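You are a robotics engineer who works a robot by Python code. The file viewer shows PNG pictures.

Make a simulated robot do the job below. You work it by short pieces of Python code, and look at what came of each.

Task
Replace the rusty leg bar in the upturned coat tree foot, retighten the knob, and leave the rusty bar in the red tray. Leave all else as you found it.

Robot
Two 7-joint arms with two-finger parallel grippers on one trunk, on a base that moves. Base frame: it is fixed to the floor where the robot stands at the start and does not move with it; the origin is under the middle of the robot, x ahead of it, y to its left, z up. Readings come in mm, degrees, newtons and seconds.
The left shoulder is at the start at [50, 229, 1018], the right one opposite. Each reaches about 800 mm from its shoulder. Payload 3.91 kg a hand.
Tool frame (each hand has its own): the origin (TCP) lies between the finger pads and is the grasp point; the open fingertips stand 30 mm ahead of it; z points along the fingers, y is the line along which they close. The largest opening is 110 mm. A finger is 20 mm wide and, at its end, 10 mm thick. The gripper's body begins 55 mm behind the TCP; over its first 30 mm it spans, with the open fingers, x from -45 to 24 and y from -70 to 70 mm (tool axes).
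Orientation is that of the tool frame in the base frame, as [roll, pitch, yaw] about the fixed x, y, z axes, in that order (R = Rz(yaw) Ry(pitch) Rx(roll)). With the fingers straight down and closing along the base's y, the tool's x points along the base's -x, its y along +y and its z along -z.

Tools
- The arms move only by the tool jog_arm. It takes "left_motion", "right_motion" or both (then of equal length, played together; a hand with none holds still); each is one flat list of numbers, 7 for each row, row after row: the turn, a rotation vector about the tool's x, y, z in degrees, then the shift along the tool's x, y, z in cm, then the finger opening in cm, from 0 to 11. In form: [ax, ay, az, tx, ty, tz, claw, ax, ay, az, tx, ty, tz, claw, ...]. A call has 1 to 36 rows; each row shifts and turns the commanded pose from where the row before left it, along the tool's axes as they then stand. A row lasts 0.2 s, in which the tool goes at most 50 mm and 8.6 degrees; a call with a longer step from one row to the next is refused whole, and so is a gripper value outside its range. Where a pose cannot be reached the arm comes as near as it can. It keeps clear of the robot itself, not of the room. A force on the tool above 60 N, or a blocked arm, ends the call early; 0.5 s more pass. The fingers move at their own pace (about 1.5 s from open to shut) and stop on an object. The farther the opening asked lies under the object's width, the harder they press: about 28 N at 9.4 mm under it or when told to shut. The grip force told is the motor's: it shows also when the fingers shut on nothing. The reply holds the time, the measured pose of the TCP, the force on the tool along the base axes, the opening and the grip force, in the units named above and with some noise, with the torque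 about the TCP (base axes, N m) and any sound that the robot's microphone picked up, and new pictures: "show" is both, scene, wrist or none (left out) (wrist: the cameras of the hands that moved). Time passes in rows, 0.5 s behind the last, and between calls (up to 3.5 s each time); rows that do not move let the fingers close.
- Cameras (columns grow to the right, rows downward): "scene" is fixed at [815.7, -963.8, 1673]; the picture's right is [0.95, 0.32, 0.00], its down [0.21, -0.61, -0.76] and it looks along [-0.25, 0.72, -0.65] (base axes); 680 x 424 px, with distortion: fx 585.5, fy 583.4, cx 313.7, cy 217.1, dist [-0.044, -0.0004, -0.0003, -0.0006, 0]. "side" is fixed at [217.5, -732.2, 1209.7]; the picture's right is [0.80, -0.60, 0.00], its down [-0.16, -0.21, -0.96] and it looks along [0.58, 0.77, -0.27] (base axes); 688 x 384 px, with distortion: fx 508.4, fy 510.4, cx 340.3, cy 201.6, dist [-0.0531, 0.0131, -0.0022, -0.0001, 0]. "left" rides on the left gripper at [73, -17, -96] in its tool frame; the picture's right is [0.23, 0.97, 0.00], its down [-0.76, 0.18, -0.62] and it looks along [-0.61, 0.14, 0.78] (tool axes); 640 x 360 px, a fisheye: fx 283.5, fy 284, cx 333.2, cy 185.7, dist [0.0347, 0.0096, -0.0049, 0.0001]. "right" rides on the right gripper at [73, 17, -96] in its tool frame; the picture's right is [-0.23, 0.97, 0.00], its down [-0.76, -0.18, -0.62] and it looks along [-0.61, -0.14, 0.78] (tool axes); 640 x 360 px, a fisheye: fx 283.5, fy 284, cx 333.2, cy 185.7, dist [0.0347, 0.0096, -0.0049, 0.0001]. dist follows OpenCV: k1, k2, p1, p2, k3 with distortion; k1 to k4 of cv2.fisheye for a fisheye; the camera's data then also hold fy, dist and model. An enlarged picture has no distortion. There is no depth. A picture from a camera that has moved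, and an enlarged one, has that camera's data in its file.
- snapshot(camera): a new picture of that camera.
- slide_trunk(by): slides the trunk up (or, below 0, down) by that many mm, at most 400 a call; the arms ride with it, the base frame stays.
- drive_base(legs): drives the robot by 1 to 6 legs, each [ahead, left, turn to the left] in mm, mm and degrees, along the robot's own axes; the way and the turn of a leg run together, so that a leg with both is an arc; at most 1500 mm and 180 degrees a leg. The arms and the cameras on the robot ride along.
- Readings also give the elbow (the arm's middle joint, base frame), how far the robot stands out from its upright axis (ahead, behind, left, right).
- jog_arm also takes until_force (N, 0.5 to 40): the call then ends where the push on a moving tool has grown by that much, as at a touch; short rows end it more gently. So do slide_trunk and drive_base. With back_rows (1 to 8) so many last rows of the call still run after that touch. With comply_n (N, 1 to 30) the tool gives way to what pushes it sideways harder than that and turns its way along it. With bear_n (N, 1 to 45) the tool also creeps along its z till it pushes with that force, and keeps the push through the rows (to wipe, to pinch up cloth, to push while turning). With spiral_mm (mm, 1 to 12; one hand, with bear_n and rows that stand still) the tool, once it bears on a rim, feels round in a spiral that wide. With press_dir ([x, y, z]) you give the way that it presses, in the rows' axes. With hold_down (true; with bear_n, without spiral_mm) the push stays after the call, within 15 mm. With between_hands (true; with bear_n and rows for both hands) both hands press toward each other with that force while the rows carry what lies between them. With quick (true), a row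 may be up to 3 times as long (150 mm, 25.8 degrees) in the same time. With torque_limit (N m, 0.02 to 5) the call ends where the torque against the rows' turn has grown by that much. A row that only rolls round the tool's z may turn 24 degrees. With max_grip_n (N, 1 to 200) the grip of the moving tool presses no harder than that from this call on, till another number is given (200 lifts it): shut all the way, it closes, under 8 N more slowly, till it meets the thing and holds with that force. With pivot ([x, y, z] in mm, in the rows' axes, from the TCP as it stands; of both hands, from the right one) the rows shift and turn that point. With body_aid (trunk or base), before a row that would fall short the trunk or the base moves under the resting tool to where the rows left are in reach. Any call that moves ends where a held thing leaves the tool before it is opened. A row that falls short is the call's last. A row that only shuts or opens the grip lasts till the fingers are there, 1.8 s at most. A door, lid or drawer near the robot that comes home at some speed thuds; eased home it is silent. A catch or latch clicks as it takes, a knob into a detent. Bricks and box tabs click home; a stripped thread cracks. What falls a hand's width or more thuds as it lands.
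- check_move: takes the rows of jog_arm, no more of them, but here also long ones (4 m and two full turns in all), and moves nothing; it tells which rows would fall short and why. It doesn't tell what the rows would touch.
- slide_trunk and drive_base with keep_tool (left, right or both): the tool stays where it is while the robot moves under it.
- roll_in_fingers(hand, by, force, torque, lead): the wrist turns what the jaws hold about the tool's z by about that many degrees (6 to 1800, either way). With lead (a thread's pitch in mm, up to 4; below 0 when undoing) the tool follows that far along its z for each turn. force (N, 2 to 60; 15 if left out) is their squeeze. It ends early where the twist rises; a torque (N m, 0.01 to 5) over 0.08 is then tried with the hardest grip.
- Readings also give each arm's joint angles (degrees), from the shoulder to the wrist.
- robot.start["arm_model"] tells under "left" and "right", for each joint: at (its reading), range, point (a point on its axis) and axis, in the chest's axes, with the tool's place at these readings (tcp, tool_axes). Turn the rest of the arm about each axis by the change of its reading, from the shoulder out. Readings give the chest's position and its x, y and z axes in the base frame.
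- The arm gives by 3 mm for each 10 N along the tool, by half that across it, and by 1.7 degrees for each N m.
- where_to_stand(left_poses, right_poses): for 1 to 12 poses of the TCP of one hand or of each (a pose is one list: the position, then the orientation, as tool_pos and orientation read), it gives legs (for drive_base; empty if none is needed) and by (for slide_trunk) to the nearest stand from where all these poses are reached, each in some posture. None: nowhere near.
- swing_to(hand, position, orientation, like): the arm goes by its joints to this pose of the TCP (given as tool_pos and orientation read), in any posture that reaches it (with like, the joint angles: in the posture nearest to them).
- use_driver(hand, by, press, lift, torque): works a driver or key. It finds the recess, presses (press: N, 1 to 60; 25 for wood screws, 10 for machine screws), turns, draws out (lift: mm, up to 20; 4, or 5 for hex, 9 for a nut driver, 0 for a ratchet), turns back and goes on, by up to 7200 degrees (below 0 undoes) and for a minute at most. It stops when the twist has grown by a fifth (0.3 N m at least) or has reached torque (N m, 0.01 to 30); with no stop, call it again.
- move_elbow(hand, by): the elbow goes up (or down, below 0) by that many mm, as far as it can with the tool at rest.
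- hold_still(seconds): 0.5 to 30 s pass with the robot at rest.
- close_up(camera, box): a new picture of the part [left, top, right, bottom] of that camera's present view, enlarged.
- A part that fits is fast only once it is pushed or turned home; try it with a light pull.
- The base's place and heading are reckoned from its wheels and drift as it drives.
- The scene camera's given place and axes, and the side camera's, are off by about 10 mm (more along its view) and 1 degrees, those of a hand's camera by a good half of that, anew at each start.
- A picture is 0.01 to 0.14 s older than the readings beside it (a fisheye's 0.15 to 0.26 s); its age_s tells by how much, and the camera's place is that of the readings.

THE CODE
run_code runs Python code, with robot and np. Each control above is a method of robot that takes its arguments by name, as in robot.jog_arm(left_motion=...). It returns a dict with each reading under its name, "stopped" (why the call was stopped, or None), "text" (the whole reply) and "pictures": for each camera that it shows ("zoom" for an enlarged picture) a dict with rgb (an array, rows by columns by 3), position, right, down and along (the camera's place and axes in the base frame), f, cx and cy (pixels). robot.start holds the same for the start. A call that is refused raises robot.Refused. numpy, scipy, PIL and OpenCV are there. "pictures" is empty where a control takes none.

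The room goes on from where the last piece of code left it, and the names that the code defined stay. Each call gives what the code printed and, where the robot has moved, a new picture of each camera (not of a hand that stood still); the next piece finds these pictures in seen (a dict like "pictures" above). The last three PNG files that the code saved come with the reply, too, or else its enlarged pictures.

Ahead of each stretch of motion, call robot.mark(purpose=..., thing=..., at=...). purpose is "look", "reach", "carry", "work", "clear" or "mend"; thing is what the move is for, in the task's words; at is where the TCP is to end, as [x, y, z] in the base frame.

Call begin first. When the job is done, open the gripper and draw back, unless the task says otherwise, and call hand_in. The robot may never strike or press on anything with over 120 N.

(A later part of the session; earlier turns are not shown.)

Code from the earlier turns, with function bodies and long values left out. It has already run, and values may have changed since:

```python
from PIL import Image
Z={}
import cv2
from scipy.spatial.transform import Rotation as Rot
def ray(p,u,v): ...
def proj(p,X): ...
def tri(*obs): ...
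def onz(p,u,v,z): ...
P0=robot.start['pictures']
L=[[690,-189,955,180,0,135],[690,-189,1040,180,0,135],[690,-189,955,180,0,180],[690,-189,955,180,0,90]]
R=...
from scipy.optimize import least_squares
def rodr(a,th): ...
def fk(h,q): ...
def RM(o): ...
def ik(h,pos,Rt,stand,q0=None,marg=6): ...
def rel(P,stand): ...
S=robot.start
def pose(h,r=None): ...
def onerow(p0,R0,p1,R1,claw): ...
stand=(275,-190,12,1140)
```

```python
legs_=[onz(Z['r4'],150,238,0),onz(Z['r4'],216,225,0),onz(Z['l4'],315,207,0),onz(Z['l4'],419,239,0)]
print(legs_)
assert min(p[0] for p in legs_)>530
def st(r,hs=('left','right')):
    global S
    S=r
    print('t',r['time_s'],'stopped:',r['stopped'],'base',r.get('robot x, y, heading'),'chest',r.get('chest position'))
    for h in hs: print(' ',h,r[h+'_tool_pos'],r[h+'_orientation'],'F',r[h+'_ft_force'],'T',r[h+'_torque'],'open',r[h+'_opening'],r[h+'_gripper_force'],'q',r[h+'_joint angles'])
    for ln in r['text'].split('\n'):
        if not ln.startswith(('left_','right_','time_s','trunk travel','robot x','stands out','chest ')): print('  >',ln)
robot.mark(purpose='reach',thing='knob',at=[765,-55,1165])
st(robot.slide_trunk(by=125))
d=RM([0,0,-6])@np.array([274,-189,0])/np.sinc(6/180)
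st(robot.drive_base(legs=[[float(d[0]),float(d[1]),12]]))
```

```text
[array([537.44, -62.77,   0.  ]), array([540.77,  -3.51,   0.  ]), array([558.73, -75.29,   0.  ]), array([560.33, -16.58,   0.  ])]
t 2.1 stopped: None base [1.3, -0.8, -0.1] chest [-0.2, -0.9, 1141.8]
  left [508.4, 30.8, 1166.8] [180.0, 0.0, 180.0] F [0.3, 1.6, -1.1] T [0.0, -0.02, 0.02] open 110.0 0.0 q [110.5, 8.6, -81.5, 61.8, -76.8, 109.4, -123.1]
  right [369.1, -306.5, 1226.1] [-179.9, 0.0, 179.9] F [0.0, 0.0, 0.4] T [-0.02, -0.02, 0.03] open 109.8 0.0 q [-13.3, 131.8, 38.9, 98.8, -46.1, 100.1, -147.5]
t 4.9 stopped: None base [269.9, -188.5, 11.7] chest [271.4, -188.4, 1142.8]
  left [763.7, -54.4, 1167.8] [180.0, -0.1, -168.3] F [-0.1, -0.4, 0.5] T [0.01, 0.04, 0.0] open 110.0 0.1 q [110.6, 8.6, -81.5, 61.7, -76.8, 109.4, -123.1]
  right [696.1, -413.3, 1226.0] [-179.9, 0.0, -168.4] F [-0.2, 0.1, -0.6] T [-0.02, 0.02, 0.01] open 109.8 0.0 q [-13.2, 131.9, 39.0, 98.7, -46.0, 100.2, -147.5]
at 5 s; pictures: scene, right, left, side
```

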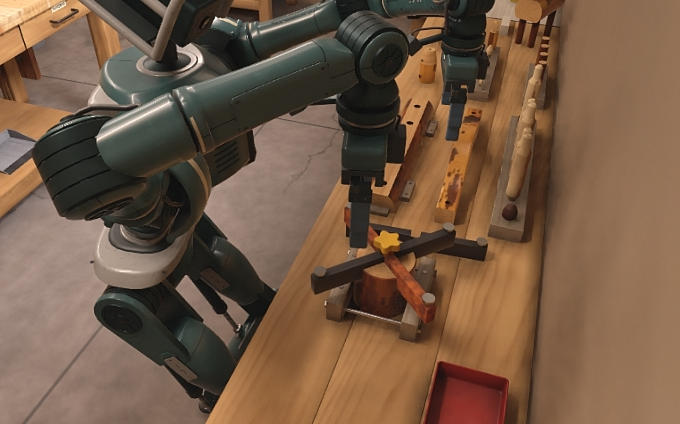

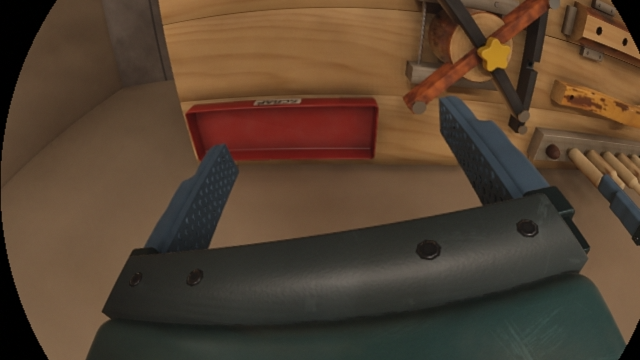

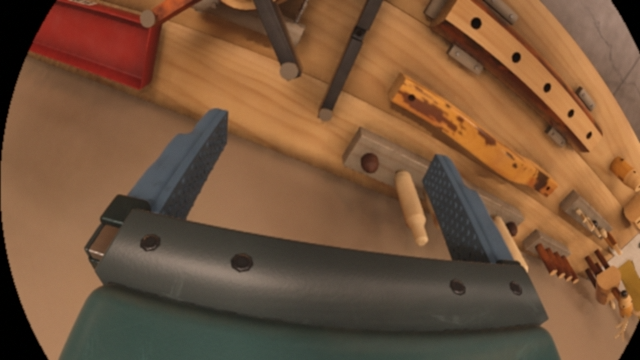

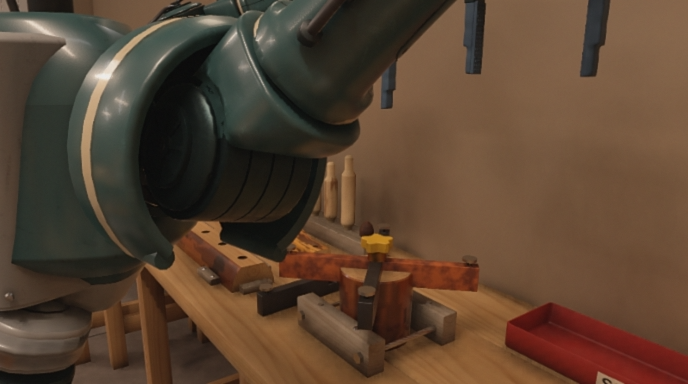

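```python
def zoom(name,cam,box):
    p=dict(robot.close_up(camera=cam,box=[int(x) for x in box])['pictures']['zoom'])
    p['cam']=cam
    if cam in('left','right'): p['tool']=pose(cam)
    Z[name]=p;return p
P1={k:dict(v) for k,v in seen.items()}
for h in ('left','right'): P1[h]['tool']=pose(h);P1[h]['cam']=h
zoom('r5','right',[390,0,570,150])
zoom('l5','left',[250,0,400,130])
zoom('r6','right',[170,60,400,200])
for k in ('r5','l5','r6'):
    print({kk:v for kk,v in Z[k].items() if kk not in('rgb','tool')})
```

```text
{'position': array([ 620.4, -411.3, 1321.4]), 'right': array([ 0.03,  1.  , -0.  ]), 'down': array([ 0.78, -0.02,  0.62]), 'along': array([ 0.62, -0.02, -0.78]), 'f': 595.1, 'cx': -121.4, 'cy': 655.8, 'age_s': 0.199, 'cam': 'right'}
{'position': array([ 695.2,  -86. , 1263.8]), 'right': array([-0.42,  0.91,  0.  ]), 'down': array([0.71, 0.33, 0.62]), 'along': array([ 0.57,  0.26, -0.78]), 'f': 1027.6, 'cx': 356.6, 'cy': 819.4, 'age_s': 0.159, 'cam': 'left'}
{'position': array([ 620.4, -411.3, 1321.4]), 'right': array([ 0.03,  1.  , -0.  ]), 'down': array([ 0.78, -0.02,  0.62]), 'along': array([ 0.62, -0.02, -0.78]), 'f': 681.5, 'cx': 466.3, 'cy': 480.2, 'age_s': 0.199, 'cam': 'right'}
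at 5 s; pictures: 087_zoom.png, 088_zoom.png, 089_zoom.png
```

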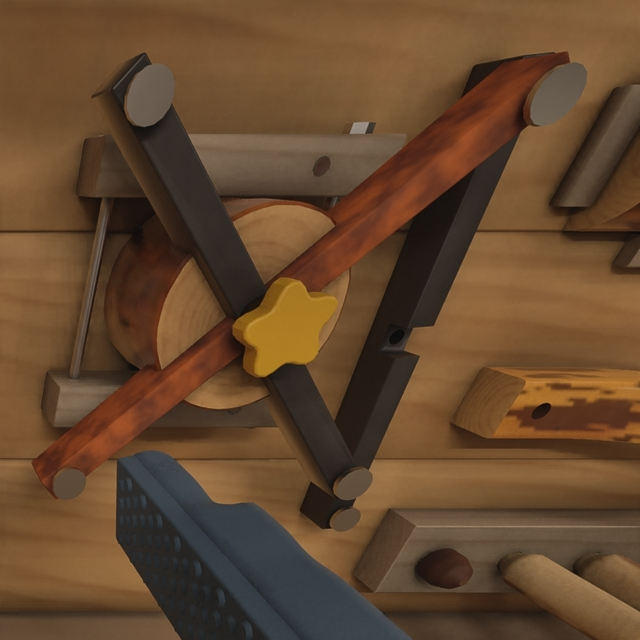

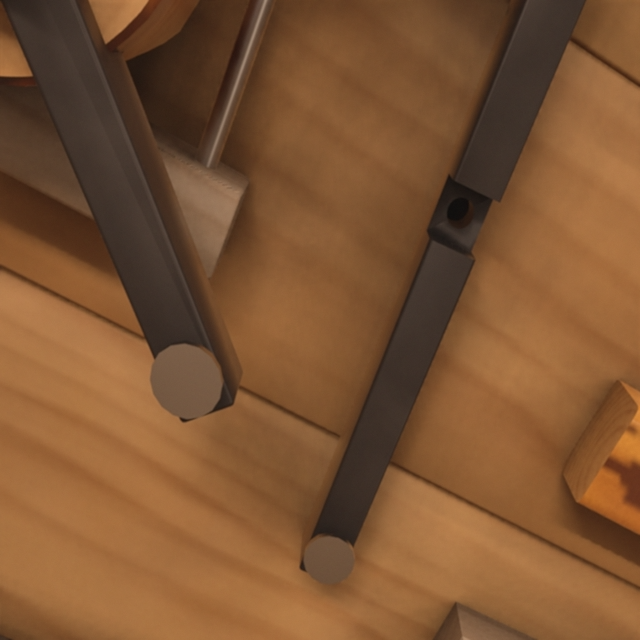

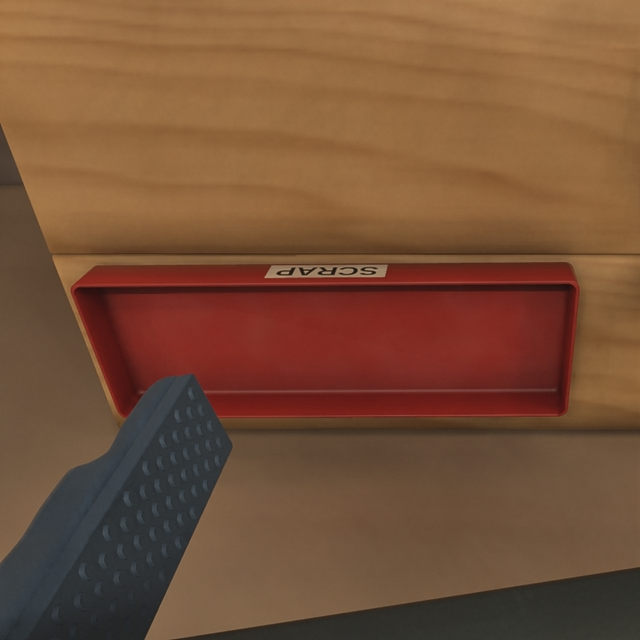

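```python
zoom('lfa','left',[140,95,260,225]);zoom('lfb','left',[405,145,525,275])
for k,s in (('lfa',-1),('lfb',1)):
    p,Rt=Z[k]['tool']
    print(proj(Z[k],[p+Rt@np.array([x,s*55,z]) for x,z in((10,30),(-10,30),(10,0),(-10,0))]))
```

```text
[[493.98 123.65]
 [495.45 272.31]
 [396.72 252.48]
 [408.31 417.03]]
[[137.08  61.37]
 [ 70.63 181.8 ]
 [219.35 210.33]
 [134.1  338.15]]
at 5 s; pictures: 090_zoom.png, 091_zoom.png
```

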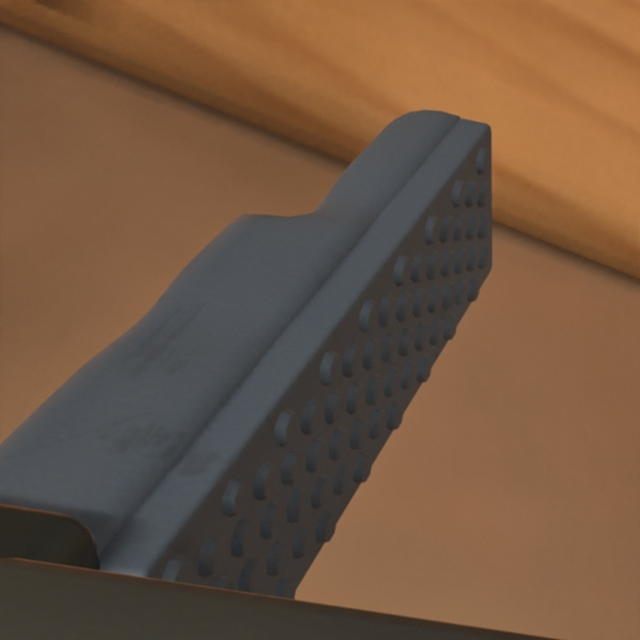

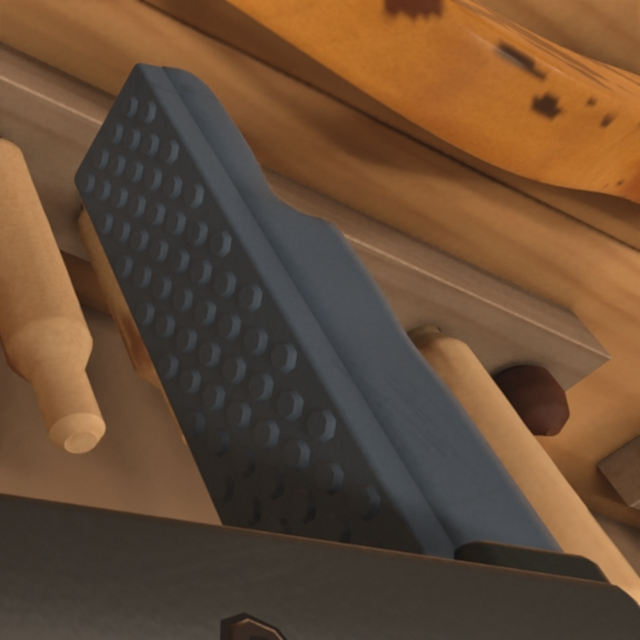

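```python
zoom('rfa','right',[135,130,255,260]);zoom('rfb','right',[425,85,545,215])
for k,s in (('rfa',-1),('rfb',1)):
    p,Rt=Z[k]['tool']
    print(proj(Z[k],[p+Rt@np.array([x,s*55,z]) for x,z in((10,30),(-10,30),(10,0),(-10,0))]))
```

```text
[[528.09 141.21]
 [594.01 261.09]
 [445.54 289.92]
 [530.25 417.21]]
[[ 57.98 197.79]
 [ 56.37 334.39]
 [147.68 317.08]
 [136.69 468.28]]
at 5 s; pictures: 092_zoom.png, 093_zoom.png
```

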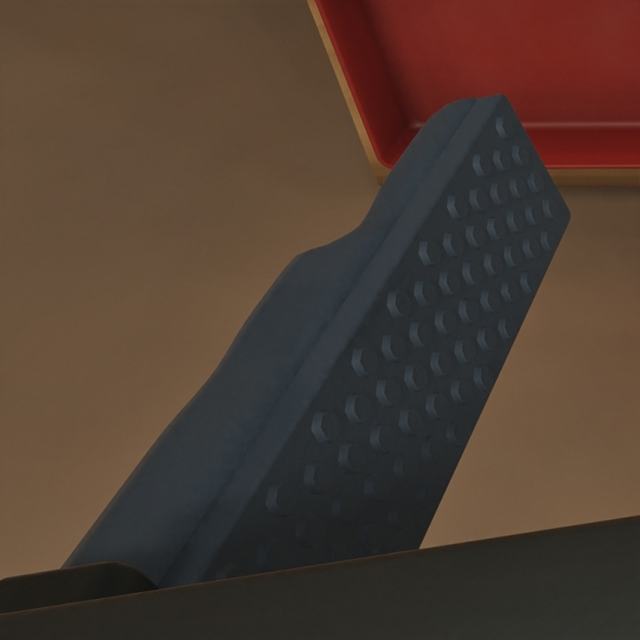

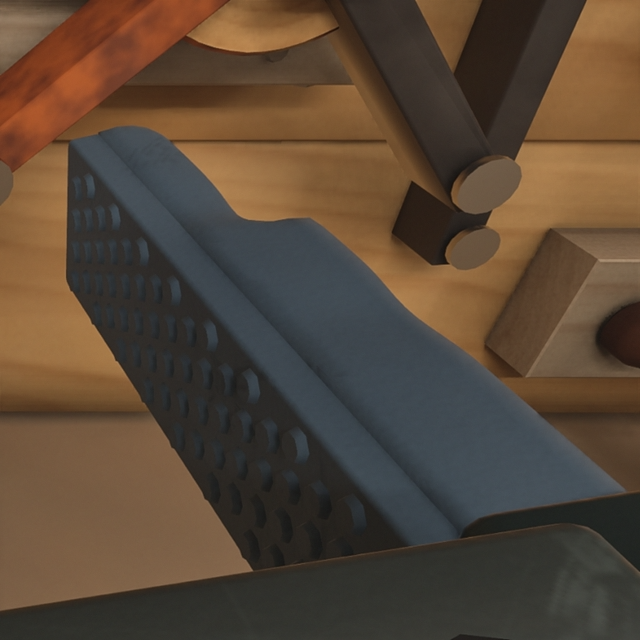

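```python
for k,p in Z.items():
    if 'cam' not in p:
        p=dict(p);p['cam']={'s':'scene','d':'side','l':'left','r':'right'}[k[0]];p['old']=True
        if k[0] in 'lr': p['tool']=pose(p['cam'],robot.start)
        Z[k]=p
for c in P0:
    p=dict(P0[c]);p['cam']=c;p['old']=True
    if c in('left','right'): p['tool']=pose(c,robot.start)
    Z['P0'+c]=p
Z['P1left']=P1['left'];Z['P1right']=P1['right']
OBS=[]
def ob(pic,**kw):
    for n,uv in kw.items(): OBS.append((pic,n,uv))
ob('s1',rustA=(219,50),rustB=(409,279),blkA=(140,211),blkB=(458,102),spareB=(541,138),beam=(456,43),c1=(192,339),c2=(156,331),c3=(337,381),c4=(376,390))
ob('d1',rustA=(160,69),rustB=(567,96),blkA=(335,166),blkB=(375,27),spareA=(110,158),beam=(220,69),c1=(374,349),c2=(337,365),c3=(503,294),c4=(534,280),h1=(57,95),h2=(12,64))
ob('s2',knob=(320,175));ob('d2',knob=(356,82));ob('l2',spareA=(331,234),h1=(625,349))
ob('P0scene',h1=(383,182),h2=(393,161));ob('P0left',blkA=(47,137))
ob('s3',tr1=(219,138),tr2=(530,221));ob('d3',tr1=(60,161),tr2=(205,97));ob('r6',tr1=(578,284),tr2=(566,414))
ob('r5',blkA=(150,95),rustA=(557,94),rustB=(69,484),blkB=(353,483),spareB=(345,519),knob=(290,330),sphole=(396,336),beam=(541,411))
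ob('l5',blkB=(186,381),spareB=(329,560),sphole=(460,211))
ob('P1left',rustB=(147,18),beam=(412,98),h1=(476,23),h2=(516,57))
FT=[('lfa',(10,-55,30),(491,124)),('lfa',(-10,-55,30),(492,270)),('lfb',(10,55,30),(137,62)),('lfb',(-10,55,30),(74,180)),
('rfa',(10,-54.9,30),(503,93)),('rfa',(-10,-54.9,30),(571,217)),('rfb',(10,54.9,30),(68,141)),('rfb',(-10,54.9,30),(66,281))]
FE=[('lfa',(10,-55),(150,572)),('lfa',(-10,-55),(293,596)),('lfb',(10,55),(423,552)),('lfb',(-10,55),(221,524)),
('rfa',(10,-54.9),(203,578)),('rfa',(-10,-54.9),(419,548)),('rfb',(10,54.9),(400,545)),('rfb',(-10,54.9),(253,570))]
CAMS=['scene','side','left','right']
def camM(p): return np.array([p['right'],p['down'],p['along']],float).T
def cpose(p,C,W):
    M=camM(p);U,_,Vt=np.linalg.svd(M);M=U@Vt
    c=C[p['cam']];o=np.array(p['position'],float)+M@c[:3];M=M@Rot.from_rotvec(np.radians(c[3:])).as_matrix()
    if p.get('old') or p['cam'] in('scene','side'):
        Rw=RM([0,0,W[2]]);o=Rw@(o-[270,-190,0])+[270+W[0],-190+W[1],0];M=Rw@M
    return o,M
def lray(p,uv):
    d=np.linalg.solve(camM(p),ray(p,*uv)[1]);return d/np.linalg.norm(d)
EXTRA=[]
def bundle(verbose=True):
    global CAL,WOFF,PT
    names=sorted({n for _,n,_ in OBS if sum(1 for o in OBS if o[1]==n)>1})
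    obs=[(pic,n,lray(Z[pic],uv)) for pic,n,uv in OBS if n in names]
    X0=[tri(*[(Z[pic],*uv) for pic,m,uv in OBS if m==n])[0] for n in names]
    ft=[(pic,np.array(X,float),lray(Z[pic],uv)) for pic,X,uv in FT];fe=[(pic,X,lray(Z[pic],uv)) for pic,X,uv in FE]
    pics={o[0] for o in obs+ft+fe}
    def un(x): return {c:x[6*i:6*i+6] for i,c in enumerate(CAMS)},x[24:27],{n:x[27+3*i:30+3*i] for i,n in enumerate(names)}
    def f(x,rep=False):
        C,W,PP=un(x);cp={k:cpose(Z[k],C,W) for k in pics};r=[]
        for c in CAMS: r+=list(C[c]/(np.array([8,8,15,.8,.8,.8]) if c in CAMS[:2] else np.array([4,4,5,.5,.5,.5])))
        r+=list(W/[6,6,.6])
        for pic,n,d in obs:
            o,M=cp[pic];v=M.T@(PP[n]-o);D=np.linalg.norm(v);s=np.hypot(D*1.2/Z[pic]['f'],0.4)
            e=np.cross(v,d);r+=list(e/s)
            if rep and np.linalg.norm(e)>1.5*s: print('  res',pic,n,np.linalg.norm(e).round(1))
        for pic,X,d in ft:
            o,M=cp[pic];tp,tR=Z[pic]['tool'];e=np.cross(M.T@(tp+tR@X-o),d);r+=list(e/.3)
            if rep and np.linalg.norm(e)>.5: print('  ft',pic,np.linalg.norm(e).round(2))
        for pic,X,d in fe:
            o,M=cp[pic];tp,tR=Z[pic]['tool'];n_=np.cross(M@d,tR[:,2]);n_/=np.linalg.norm(n_);e=n_@(tp+tR@np.array([*X,0])-o);r.append(e/.3)
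            if rep and abs(e)>.5: print('  fe',pic,round(e,2))
        for g in EXTRA: r+=list(np.atleast_1d(g(PP)))
        return np.array(r)
    s=least_squares(f,np.r_[np.zeros(27),np.ravel(X0)],loss='soft_l1')
    CAL,WOFF,PT=un(s.x)
    if verbose:
        f(s.x,True);sd=np.sqrt(np.diag(np.linalg.inv(s.jac.T@s.jac)));_,_,SD=un(sd)
        print(CAL,WOFF)
        for n in names: print(n,PT[n],SD[n])
EXTRA+= [lambda P:(P['rustA']+P['rustB']-P['blkA']-P['blkB'])/1.5, lambda P:(P['rustA'][2]-P['rustB'][2])/.5,lambda P:(P['blkA'][2]-P['blkB'][2])/.5,lambda P:(P['spareA'][2]-P['spareB'][2])/.5,
 lambda P:(np.linalg.norm(P['rustA']-P['rustB'])-np.linalg.norm(P['blkA']-P['blkB']))/.3,lambda P:(np.linalg.norm(P['spareA']-P['spareB'])-np.linalg.norm(P['blkA']-P['blkB']))/.3]
bundle()
def cz(name):
    p=dict(Z[name]);o,M=cpose(p,CAL,WOFF);p['position']=o;p['right'],p['down'],p['along']=M.T;return p
```

```text
res d1 blkB 2.5
  ft rfb 0.55
{'scene': array([ 2.13,  8.28, -0.52,  0.05,  0.39,  0.49]), 'side': array([-2.15, 13.08, 11.02,  0.96,  0.58, -0.63]), 'left': array([-0.89,  0.64,  1.12,  0.24,  0.3 ,  0.1 ]), 'right': array([ 1.6 ,  4.35,  5.8 , -0.47, -0.19,  0.01])} [ 1.25  1.67 -0.02]
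beam [784.15  95.37 841.89] [1.96 2.78 3.33]
blkA [ 602.57 -281.02  931.14] [1.23 1.01 1.97]
blkB [800.3  -93.97 931.1 ] [1.38 1.03 1.98]
c1 [ 643.42 -274.56  797.8 ] [1.64 1.75 2.88]
c2 [ 614.48 -274.43  797.5 ] [1.66 1.81 2.91]
c3 [ 757.05 -277.18  796.67] [1.75 1.72 2.95]
c4 [ 786.46 -278.15  798.09] [1.81 1.7  2.94]
h1 [629.88 117.19 844.15] [2.   2.77 3.11]
h2 [632.16 213.04 843.73] [2.21 3.79 3.52]
knob [ 700.41 -188.23  952.77] [1.24 1.24 2.01]
rustA [607.65 -88.91 931.46] [1.29 1.35 1.98]
rustB [ 795.27 -286.13  931.57] [1.44 1.04 1.97]
spareA [598.72 -30.05 846.25] [1.61 1.9  2.59]
spareB [870.54 -15.89 846.23] [1.87 1.61 2.6 ]
sphole [734.25 -23.08 816.2 ] [1.68 1.6  4.19]
tr1 [ 833.68 -335.66  837.06] [1.79 1.35 2.67]
tr2 [ 950.54 -335.93  835.44] [2.24 1.52 2.85]
at 5 s; pictures: none, as the robot has not moved
```

```python
def rect(name,c,z,half=40,sc=8,yaw=0,grid=10,halfy=None,p=None):
    p=cz(name) if p is None else p;hy=half if halfy is None else halfy
    n=int(2*half*sc);m=int(2*hy*sc)
    u,v=np.meshgrid((np.arange(n)-n/2)/sc,-(np.arange(m)-m/2)/sc)
    X=np.stack([u.ravel(),v.ravel(),0*u.ravel()],1)@RM([0,0,yaw]).T+[c[0],c[1],z]
    if p.get('model'): uv=proj(p,X)
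    else:
        Xc=(X-p['position'])@camM(p);uv=Xc[:,:2]/Xc[:,2:]*p['f']+[p['cx'],p['cy']]
    uv=uv.reshape(m,n,2).astype(np.float32)
    im=cv2.remap(np.ascontiguousarray(p['rgb']),uv[...,0],uv[...,1],cv2.INTER_CUBIC)
    im=(255*(im/255.)**0.7).astype(np.uint8)
    if grid:
        ov=im.copy()
        for g in np.arange(-(half//grid)*grid,half+1,grid): cv2.line(ov,(int(n/2+g*sc),0),(int(n/2+g*sc),m),(0,255,255) if g==0 else (255,255,255),1)
        for g in np.arange(-(hy//grid)*grid,hy+1,grid): cv2.line(ov,(0,int(m/2+g*sc)),(n,int(m/2+g*sc)),(0,255,255) if g==0 else (255,255,255),1)
        im=cv2.addWeighted(im,.65,ov,.35,0)
    return im
def save(n,*ims,ax=1): Image.fromarray(np.concatenate(ims,ax)).save(n+'.png')
zoom('r7','right',[462,25,526,85])
save('a',rect('r7',(701,-188),953,32),rect('s2',(701,-188),953,32))
def closest_z(name,uv,xy):
    o,d=ray(cz(name),*uv);t=(np.array(xy)-o[:2])@d[:2]/(d[:2]@d[:2]);return o+t*d
dirn=np.array([701,-188])-cz('d2')['position'][:2];dirn/=np.linalg.norm(dirn)
print('hub bottom',closest_z('d2',(355,219),np.array([701,-188])-13*dirn),'star bottom',closest_z('d2',(400,166),np.array([701,-188])-19*dirn),'star top',closest_z('d2',(400,108),np.array([701,-188])-19*dirn))
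print('hub w',np.linalg.norm(closest_z('d2',(299,185),(701,-188))-closest_z('d2',(409,185),(701,-188))))
print('rusty end',closest_z('d1',(587,113),(796,-299)),closest_z('d1',(585,171),(796,-299)))
print('post top',tri((cz('s2'),177,359),(cz('d2'),378,338)),tri((cz('s2'),481,254),(cz('r5'),268,395)))
```

```text
hub bottom [ 692.86 -198.16  921.17] star bottom [ 696.56 -209.77  937.81] star top [ 696.18 -209.41  952.72]
hub w 27.576752306038784
rusty end [ 797.59 -301.17  924.42] [ 798.71 -302.72  884.29]
post top (array([ 670.1 , -232.81,  907.58]), [0.2, 0.2]) (array([ 748.16, -158.56,  907.04]), [0.2, 0.2])
at 5 s; pictures: a.png
```

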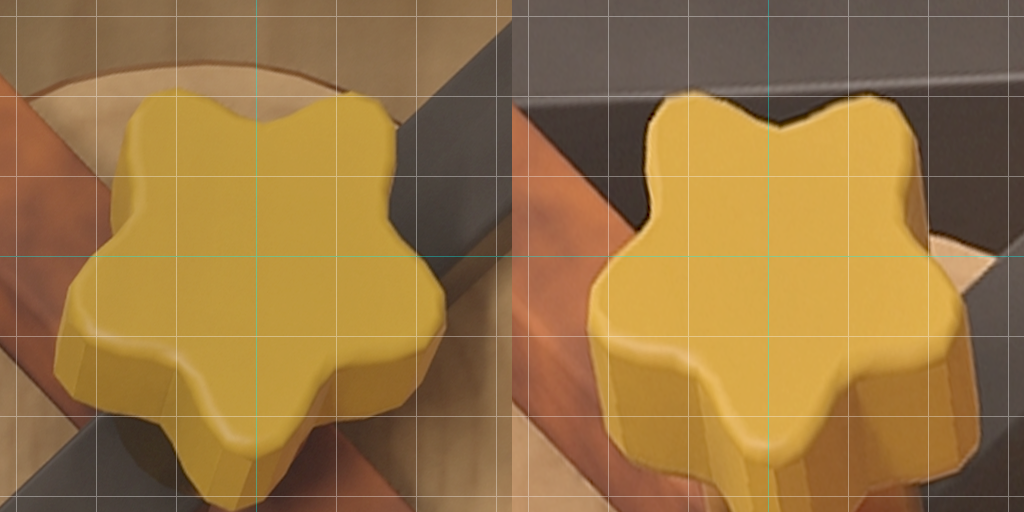

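```python
from scipy.spatial.transform import Slerp
def down(yaw): return RM([180,0,yaw])
def path_rows(p0,R0,way,claw,step=40,rstep=7.5,blend=30,nmin=1):
    """way: list of (pos,R). corners are rounded, speed eased at both ends. claw: mm or (from,to)"""
    Ps=[np.array(p0,float)]+[np.array(w[0],float) for w in way];Rs=[R0]+[w[1] for w in way]
    seg=[max(np.linalg.norm(Ps[i+1]-Ps[i])/step,Rot.from_matrix(Rs[i].T@Rs[i+1]).magnitude()*57.3/rstep,1e-3) for i in range(len(way))]
    T=np.r_[0,np.cumsum(seg)];sl=Slerp(T,Rot.from_matrix(Rs))
    lin=lambda t:np.array([np.interp(t,T,[p[k] for p in Ps]) for k in range(3)])
    def at(t):
        for i in range(1,len(T)-1):
            b=min(blend/step,seg[i-1]*.45,seg[i]*.45)
            if b>0 and abs(t-T[i])<b:
                u=(t-T[i]+b)/(2*b);return (1-u)**2*lin(T[i]-b)+2*u*(1-u)*Ps[i]+u*u*lin(T[i]+b)
        return lin(t)
    n=max(nmin,int(np.ceil(T[-1]+1.5)))
    w=np.array([min(1,(i+1)*.42,(n-i)*.42) for i in range(n)]);ts=np.minimum(np.cumsum(w)/w.sum()*T[-1],T[-1])
    cl=np.linspace(claw[0],claw[1],n+1)[1:] if isinstance(claw,tuple) else [claw]*n
    rows=[];p,Rm=Ps[0],R0
    for t,c in zip(ts,cl):
        p1,R1=at(t),sl(t).as_matrix();rows+=onerow(p,Rm,p1,R1,c);p,Rm=p1,R1
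    return rows
def go(h,way,claw,check=True,start=None,tail=0,step=40,rstep=7.5,blend=30,nmin=1,**kw):
    rows=path_rows(*(pose(h) if start is None else start),way,claw,step,rstep,blend,nmin)
    rows+=[0,0,0,0,0,0,rows[-1]]*tail
    if check:
        t=robot.check_move(**{h+'_motion':rows})['text']
        if 'every row is in reach' not in t: raise RuntimeError(t)
    r=robot.jog_arm(**{h+'_motion':rows},**kw);st(r,(h,));return r
def zat(name,cam,X,half=45):
    p=robot.snapshot(camera=cam)['pictures'][cam];u,v=proj(p,X)[0];H,W_=p['rgb'].shape[:2]
    return zoom(name,cam,[max(0,u-half),max(0,v-half),min(W_,u+half),min(H,v+half)])
robot.mark(purpose='reach',thing='knob',at=[701,-188,960])
go('left',[((701,-188,1050),down(196.5)),((701,-188,1005),down(196.5))],66)
zat('l6','left',(701,-188,945),70)
Z['P2left']=dict(robot.snapshot(camera='left')['pictures']['left'],cam='left',tool=pose('left'))
save('a',rect('l6',(701,-188),953,36))
```

```text
t 6.9 stopped: None base [270.2, -188.7, 11.7] chest [272.3, -188.6, 1143.2]
  left [700.4, -188.5, 1003.9] [-179.9, 0.4, -163.5] F [0.2, -0.3, 0.4] T [0.02, -0.01, -0.01] open 66.4 0.1 q [102.5, -0.6, -95.4, 81.5, -77.1, 86.5, -94.2]
  > left joints allow a turn about the tool's z of: [70.0, -290.0]
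at 7 s; pictures: scene, left, side, a.png
```

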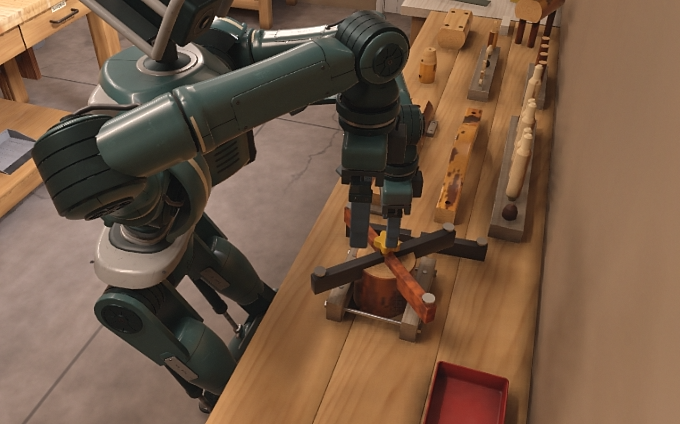

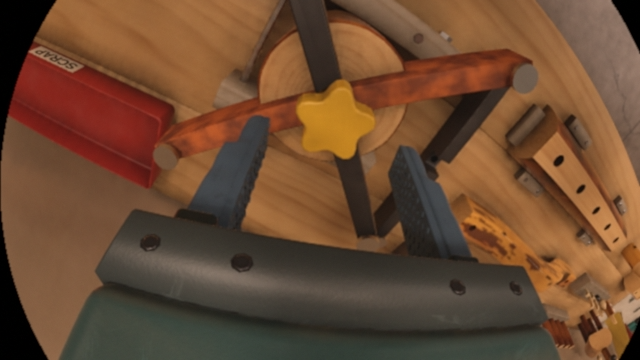

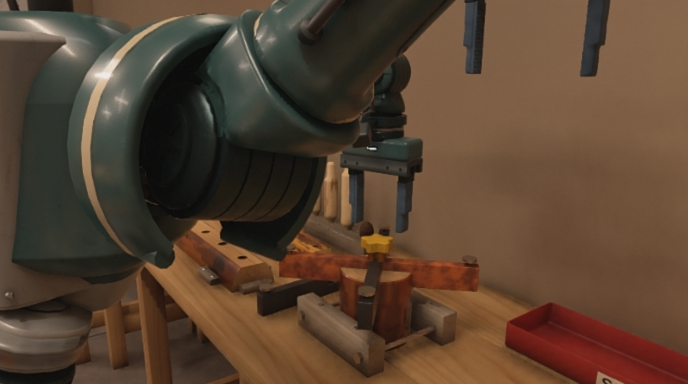

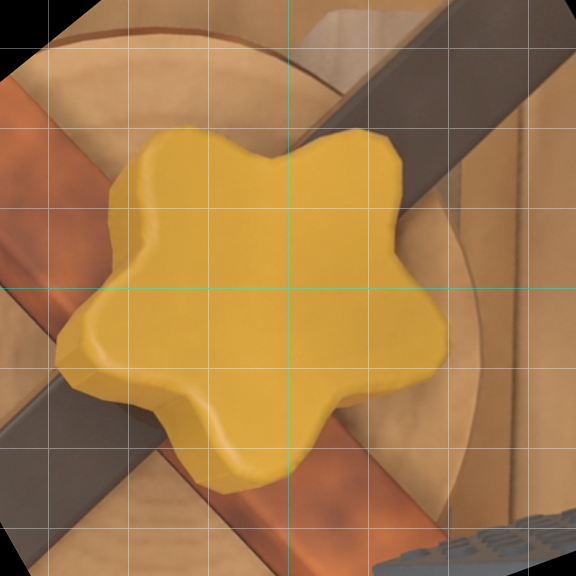

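```python
zoom('l7','left',[130,120,205,190]);zoom('l8','left',[485,40,560,110])
uv=proj(cz('l6'),[698.1,-188.3,953])[0];ob('l6',knob=tuple(uv))
ob('r7',knob=tuple(proj(cz('r7'),[701.2,-188.4,953])[0]))
ob('P2left',h1=(559,160),h2=(581,189))
zoom('d5','side',[310,160,450,290])
```

```text
at 7 s; pictures: 101_zoom.png, 102_zoom.png, 103_zoom.png
```

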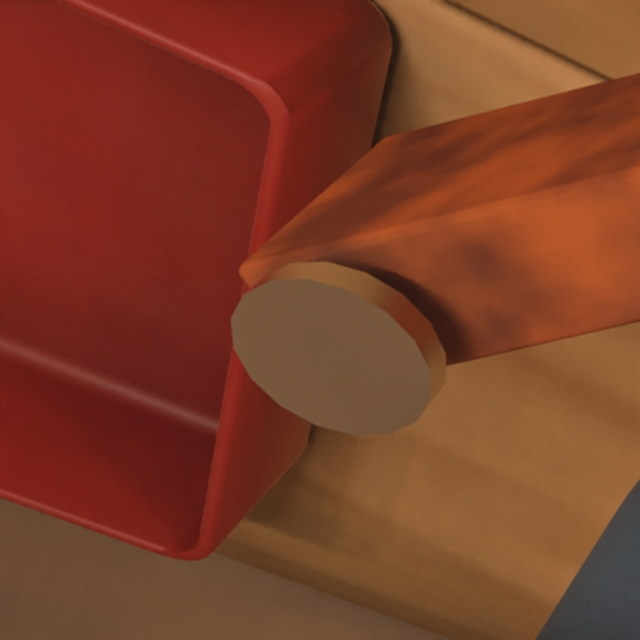

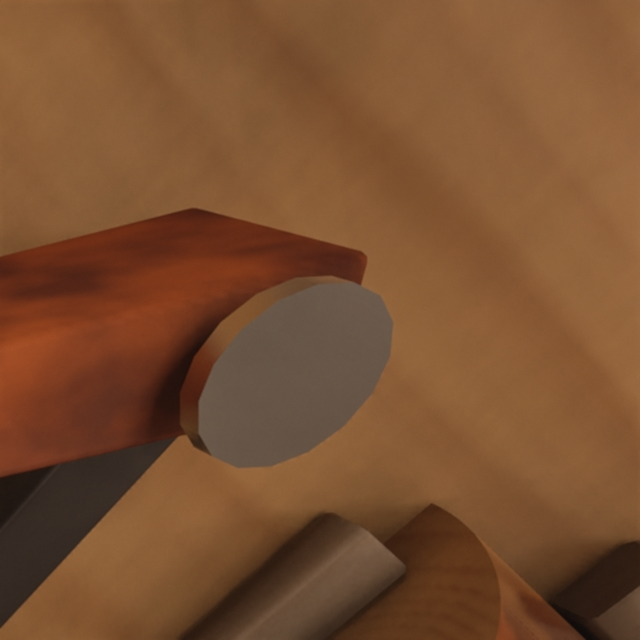

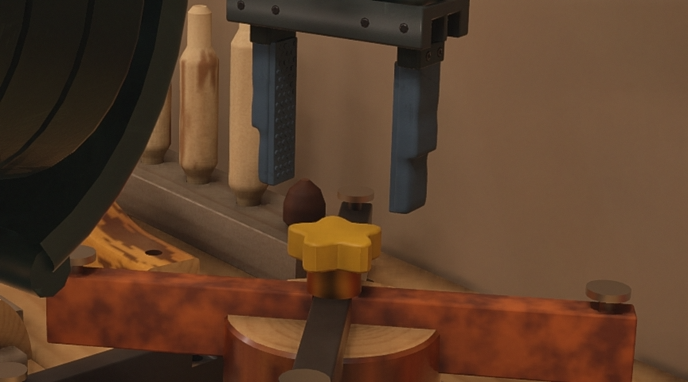

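```python
ob('l7',rustB=(333,357));ob('l8',rustA=(294,375))
Z['d5']['tool']=pose('left')
FT+=[('d5',(10,33.2,30),(275,185)),('d5',(-10,33.2,30),(294,179)),('d5',(10,-33.2,30),(389,211))]
bundle()
```

```text
res d1 rustB 1.4
  res d1 blkB 2.4
  res r7 knob 1.0
  res l7 rustB 0.7
  ft rfb 0.76
  ft d5 2.01
  fe rfb 0.52
{'scene': array([1.58, 6.86, 6.02, 0.07, 0.33, 0.54]), 'side': array([-4.28,  9.01, 12.61,  0.74,  0.54, -0.66]), 'left': array([-1.  ,  2.17,  0.43,  0.78,  0.37,  0.2 ]), 'right': array([ 1.31,  5.21,  5.66, -0.09, -0.08, -0.07])} [ 1.3   0.85 -0.04]
beam [780.65  94.32 842.92] [1.47 2.47 2.33]
blkA [ 600.37 -280.72  932.54] [0.7  0.77 0.91]
blkB [797.18 -94.67 932.45] [0.94 0.88 0.92]
c1 [ 640.82 -274.58  800.32] [1.25 1.55 1.71]
c2 [ 612.05 -274.39  799.99] [1.26 1.6  1.77]
c3 [ 753.76 -277.38  799.23] [1.35 1.55 1.83]
c4 [ 782.97 -278.39  800.65] [1.4  1.55 1.83]
h1 [627.05 115.68 845.14] [1.52 2.4  1.94]
h2 [629.5  212.02 844.03] [1.77 3.44 2.54]
knob [ 697.74 -188.56  954.25] [0.59 0.57 0.72]
rustA [605.29 -89.75 932.49] [0.6  0.87 0.84]
rustB [ 791.68 -286.21  932.54] [0.94 0.62 0.83]
spareA [596.09 -30.79 847.75] [1.12 1.9  1.48]
spareB [866.58 -16.94 847.71] [1.29 1.39 1.5 ]
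sphole [730.73 -23.87 817.87] [1.26 1.48 3.4 ]
tr1 [ 829.85 -335.69  839.62] [1.3  1.15 1.56]
tr2 [ 945.91 -335.92  837.81] [1.73 1.35 1.95]
at 7 s; pictures: none, as the robot has not moved
```

```python
C0=np.array([698.2,-188.3])
robot.mark(purpose='reach',thing='knob',at=[698.2,-188.3,962])
go('left',[((*C0,962),down(196.5))],(66,58),step=20)
zat('l9','left',(*C0,950),80)
save('a',rect('l9',C0,954.2,36))
```

```text
t 8.1 stopped: None base [270.2, -188.7, 11.7] chest [272.2, -188.6, 1143.2]
  left [698.4, -188.5, 962.2] [179.9, -0.3, -163.6] F [0.0, 0.4, 0.3] T [-0.03, 0.02, -0.02] open 57.5 0.1 q [98.6, -0.8, -98.3, 82.2, -80.0, 83.0, -93.6]
  > left joints allow a turn about the tool's z of: [70.0, -290.0]
at 8 s; pictures: scene, left, side, a.png
```

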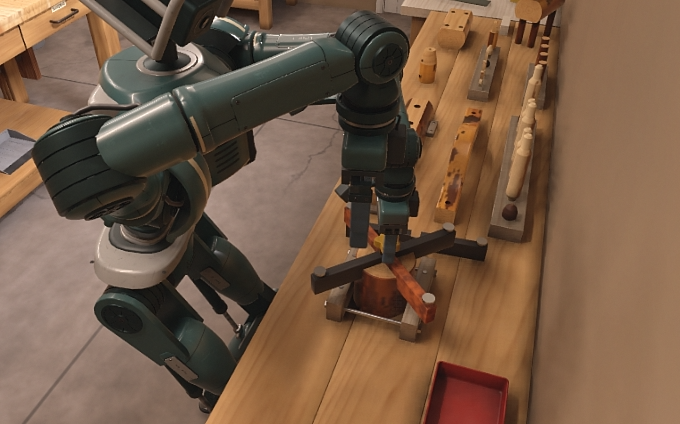

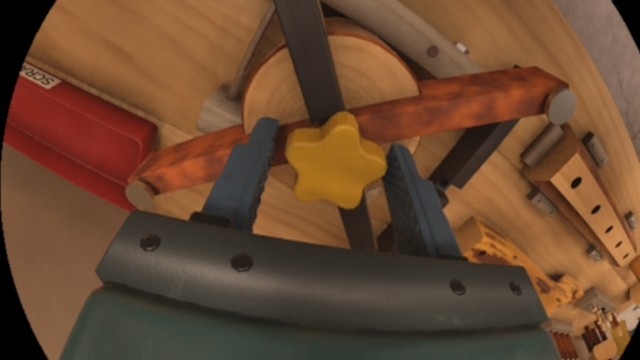

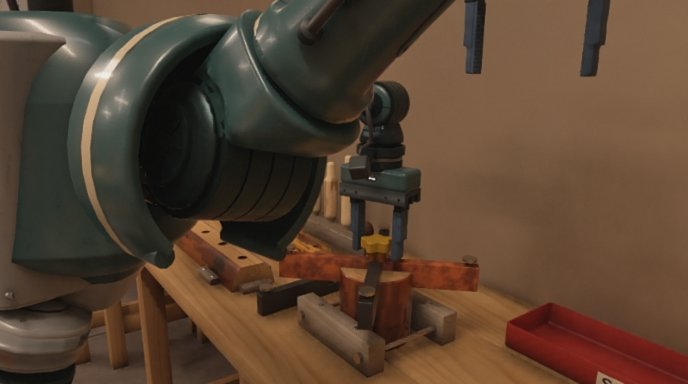

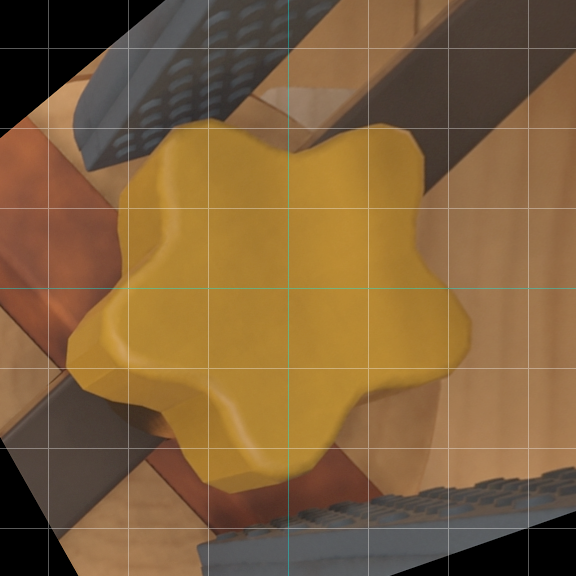

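```python
zoom('d6','side',[318,215,432,279])
robot.mark(purpose='work',thing='knob',at=[698.2,-188.3,964])
r=robot.roll_in_fingers(hand='left',by=-360,force=25,torque=2.0,lead=-1.25);st(r,('left',))
zat('l10','left',(*C0,950),80);zoom('d7','side',[318,215,432,279])
save('a',rect('l10',C0,955.5,36));save('b',Z['d6']['rgb'],Z['d7']['rgb'])
```

```text
t 20.8 stopped: None base [270.2, -188.7, 11.7] chest [272.3, -188.6, 1143.3]
  left [698.8, -187.7, 965.4] [179.5, 0.2, 15.1] F [0.1, 0.6, -0.5] T [-0.03, 0.03, 0.0] open 70.7 0.2 q [104.1, -1.4, -104.3, 82.7, -73.6, 77.3, 83.8]
  > fingers rolled: -360.0
  > strokes: 3
at 21 s; pictures: scene, left, side, a.png, b.png
```

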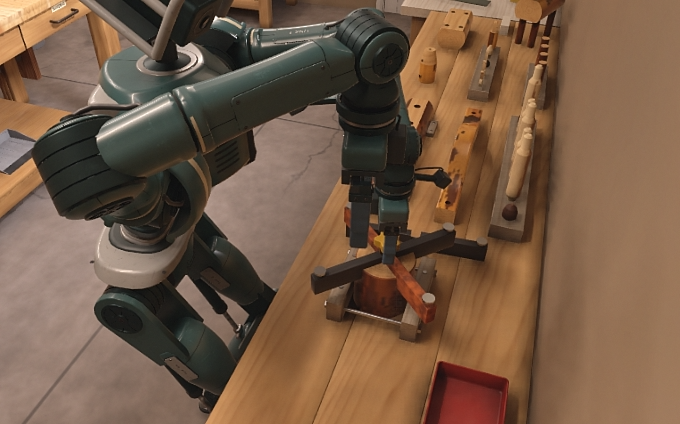

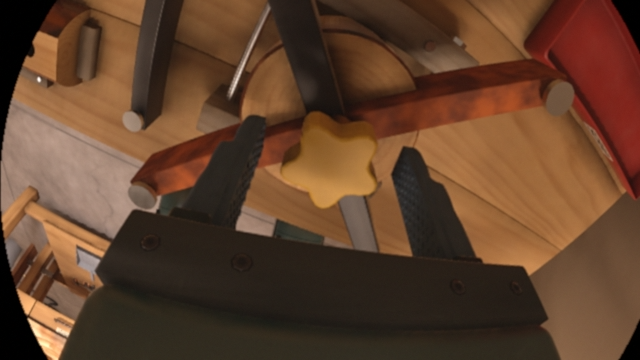

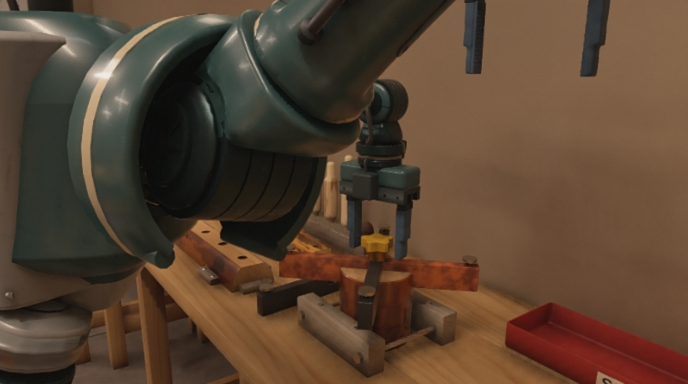

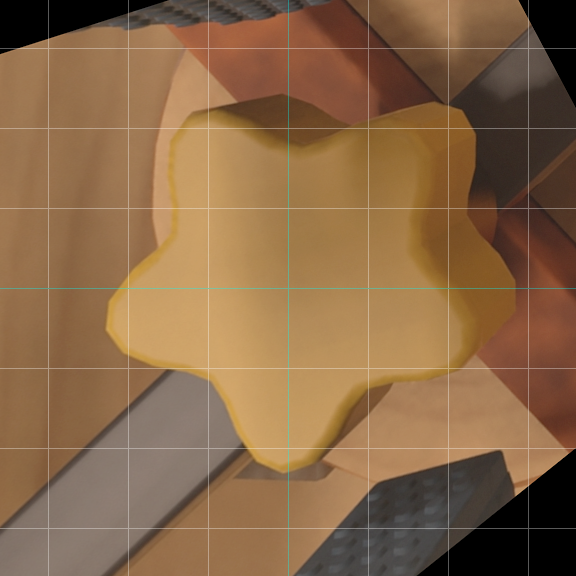

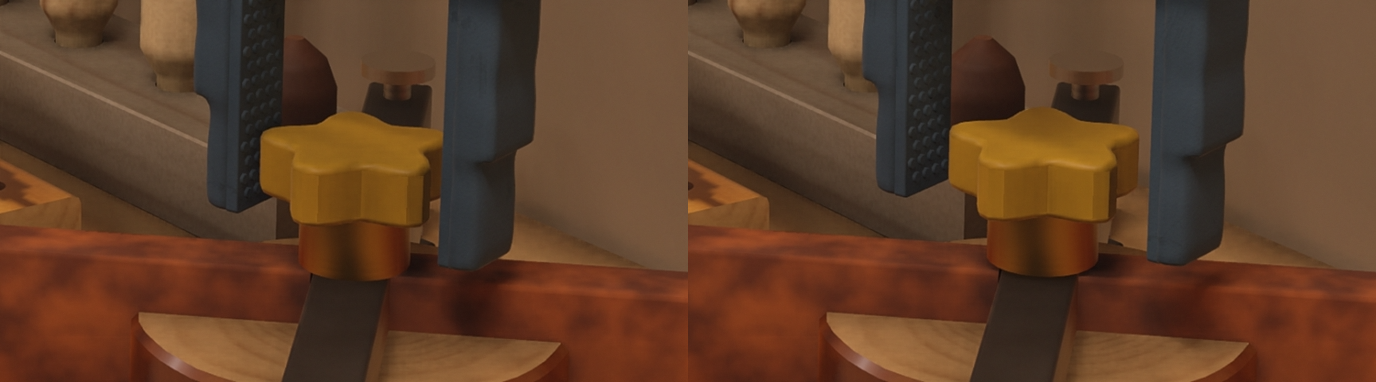

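```python
zoom('l11','left',[100,100,200,220]);zoom('l12','left',[520,60,595,130])
g=lambda im:cv2.cvtColor(im,cv2.COLOR_RGB2GRAY).astype(float)
for k in('d6','d7'):
    im=Z[k]['rgb'].astype(float)
    pr=(im[255:295,320:335,0]-im[255:295,320:335,2]).mean(1);d=-np.diff(pr);d=np.clip(d-.2*d.max(),0,None);print(k,(d*np.arange(len(d))).sum()/d.sum())
print(Z['d6']['f']/np.linalg.norm(cz('d6')['position']-[698,-188,930]))
```

```text
d6 21.191170674024434
d7 16.89860265137943
3.970953052378552
at 21 s; pictures: 115_zoom.png, 116_zoom.png
```

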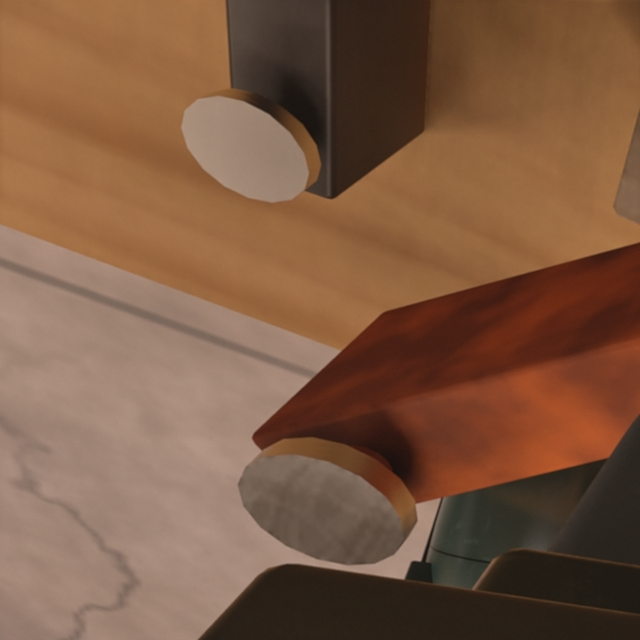

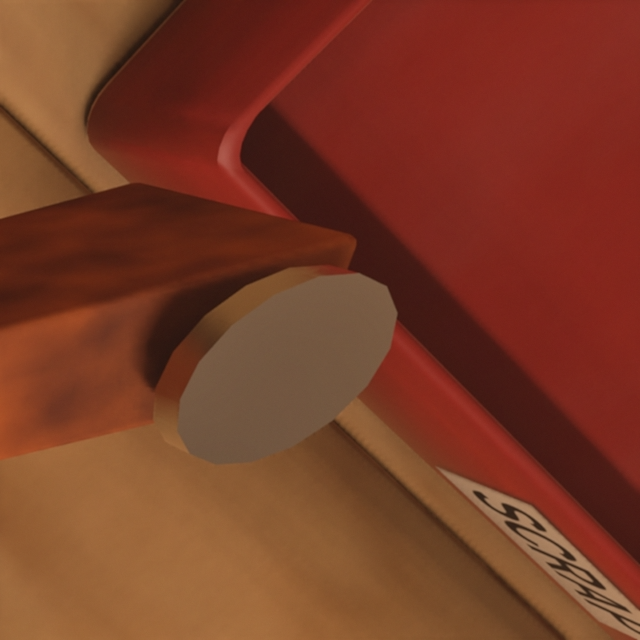

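```python
ob('l11',spareA=(246,149),rustA=(321,509));ob('l12',rustB=(289,369))
bundle()
robot.mark(purpose='work',thing='knob',at=[698.5,-188,970])
r=robot.roll_in_fingers(hand='left',by=-1800,force=25,lead=-1.25);st(r,('left',))
zoom('d8','side',[318,215,432,279])
```

```text
res d1 blkB 2.6
  res P0left blkA 3.5
  res r7 knob 1.0
  res l7 rustB 1.1
  res l8 rustA 1.1
  ft rfb 0.73
  ft d5 1.97
  fe rfb 0.52
{'scene': array([1.2 , 7.12, 3.49, 0.07, 0.36, 0.55]), 'side': array([-3.5 ,  8.99, 11.61,  0.74,  0.54, -0.62]), 'left': array([-1.23,  1.78,  0.74,  0.63,  0.46,  0.19]), 'right': array([ 1.24,  5.14,  5.62, -0.13, -0.05, -0.04])} [ 0.87  1.52 -0.03]
beam [781.2   95.31 842.62] [1.24 2.25 2.24]
blkA [ 600.44 -280.58  932.54] [0.67 0.74 0.74]
blkB [797.68 -94.11 932.46] [0.65 0.62 0.75]
c1 [ 640.95 -274.31  799.92] [1.19 1.52 1.58]
c2 [ 612.12 -274.13  799.62] [1.21 1.58 1.64]
c3 [ 754.12 -277.07  798.73] [1.22 1.51 1.71]
c4 [ 783.41 -278.07  800.12] [1.25 1.49 1.72]
h1 [627.34 116.92 844.82] [1.35 1.6  1.79]
h2 [629.66 212.93 843.94] [1.65 3.23 2.44]
knob [ 697.94 -188.36  954.23] [0.52 0.53 0.66]
rustA [605.32 -89.1  932.59] [0.54 0.6  0.53]
rustB [ 792.12 -286.03  932.69] [0.54 0.55 0.56]
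spareA [596.33 -29.63 847.41] [0.71 0.86 0.99]
spareB [867.41 -16.07 847.36] [0.71 1.   1.05]
sphole [731.42 -23.13 817.48] [0.97 1.19 3.34]
tr1 [ 830.38 -335.45  839.12] [1.12 1.1  1.44]
tr2 [ 946.73 -335.63  837.2 ] [1.48 1.24 1.81]
t 65.6 stopped: it has come off its thread and is still held base [270.2, -188.7, 11.7] chest [272.3, -188.6, 1143.2]
  left [698.6, -187.6, 974.0] [179.4, 0.1, 85.3] F [-0.4, 0.0, -1.0] T [-0.01, 0.02, 0.04] open 46.5 23.5 q [97.9, 0.1, -95.4, 83.2, -82.0, 85.3, 156.0]
  > fingers rolled: -1150.0
  > strokes: 7
  > stopped: it has come off its thread and is still held
at 66 s; pictures: scene, left, side, 118_zoom.png
```

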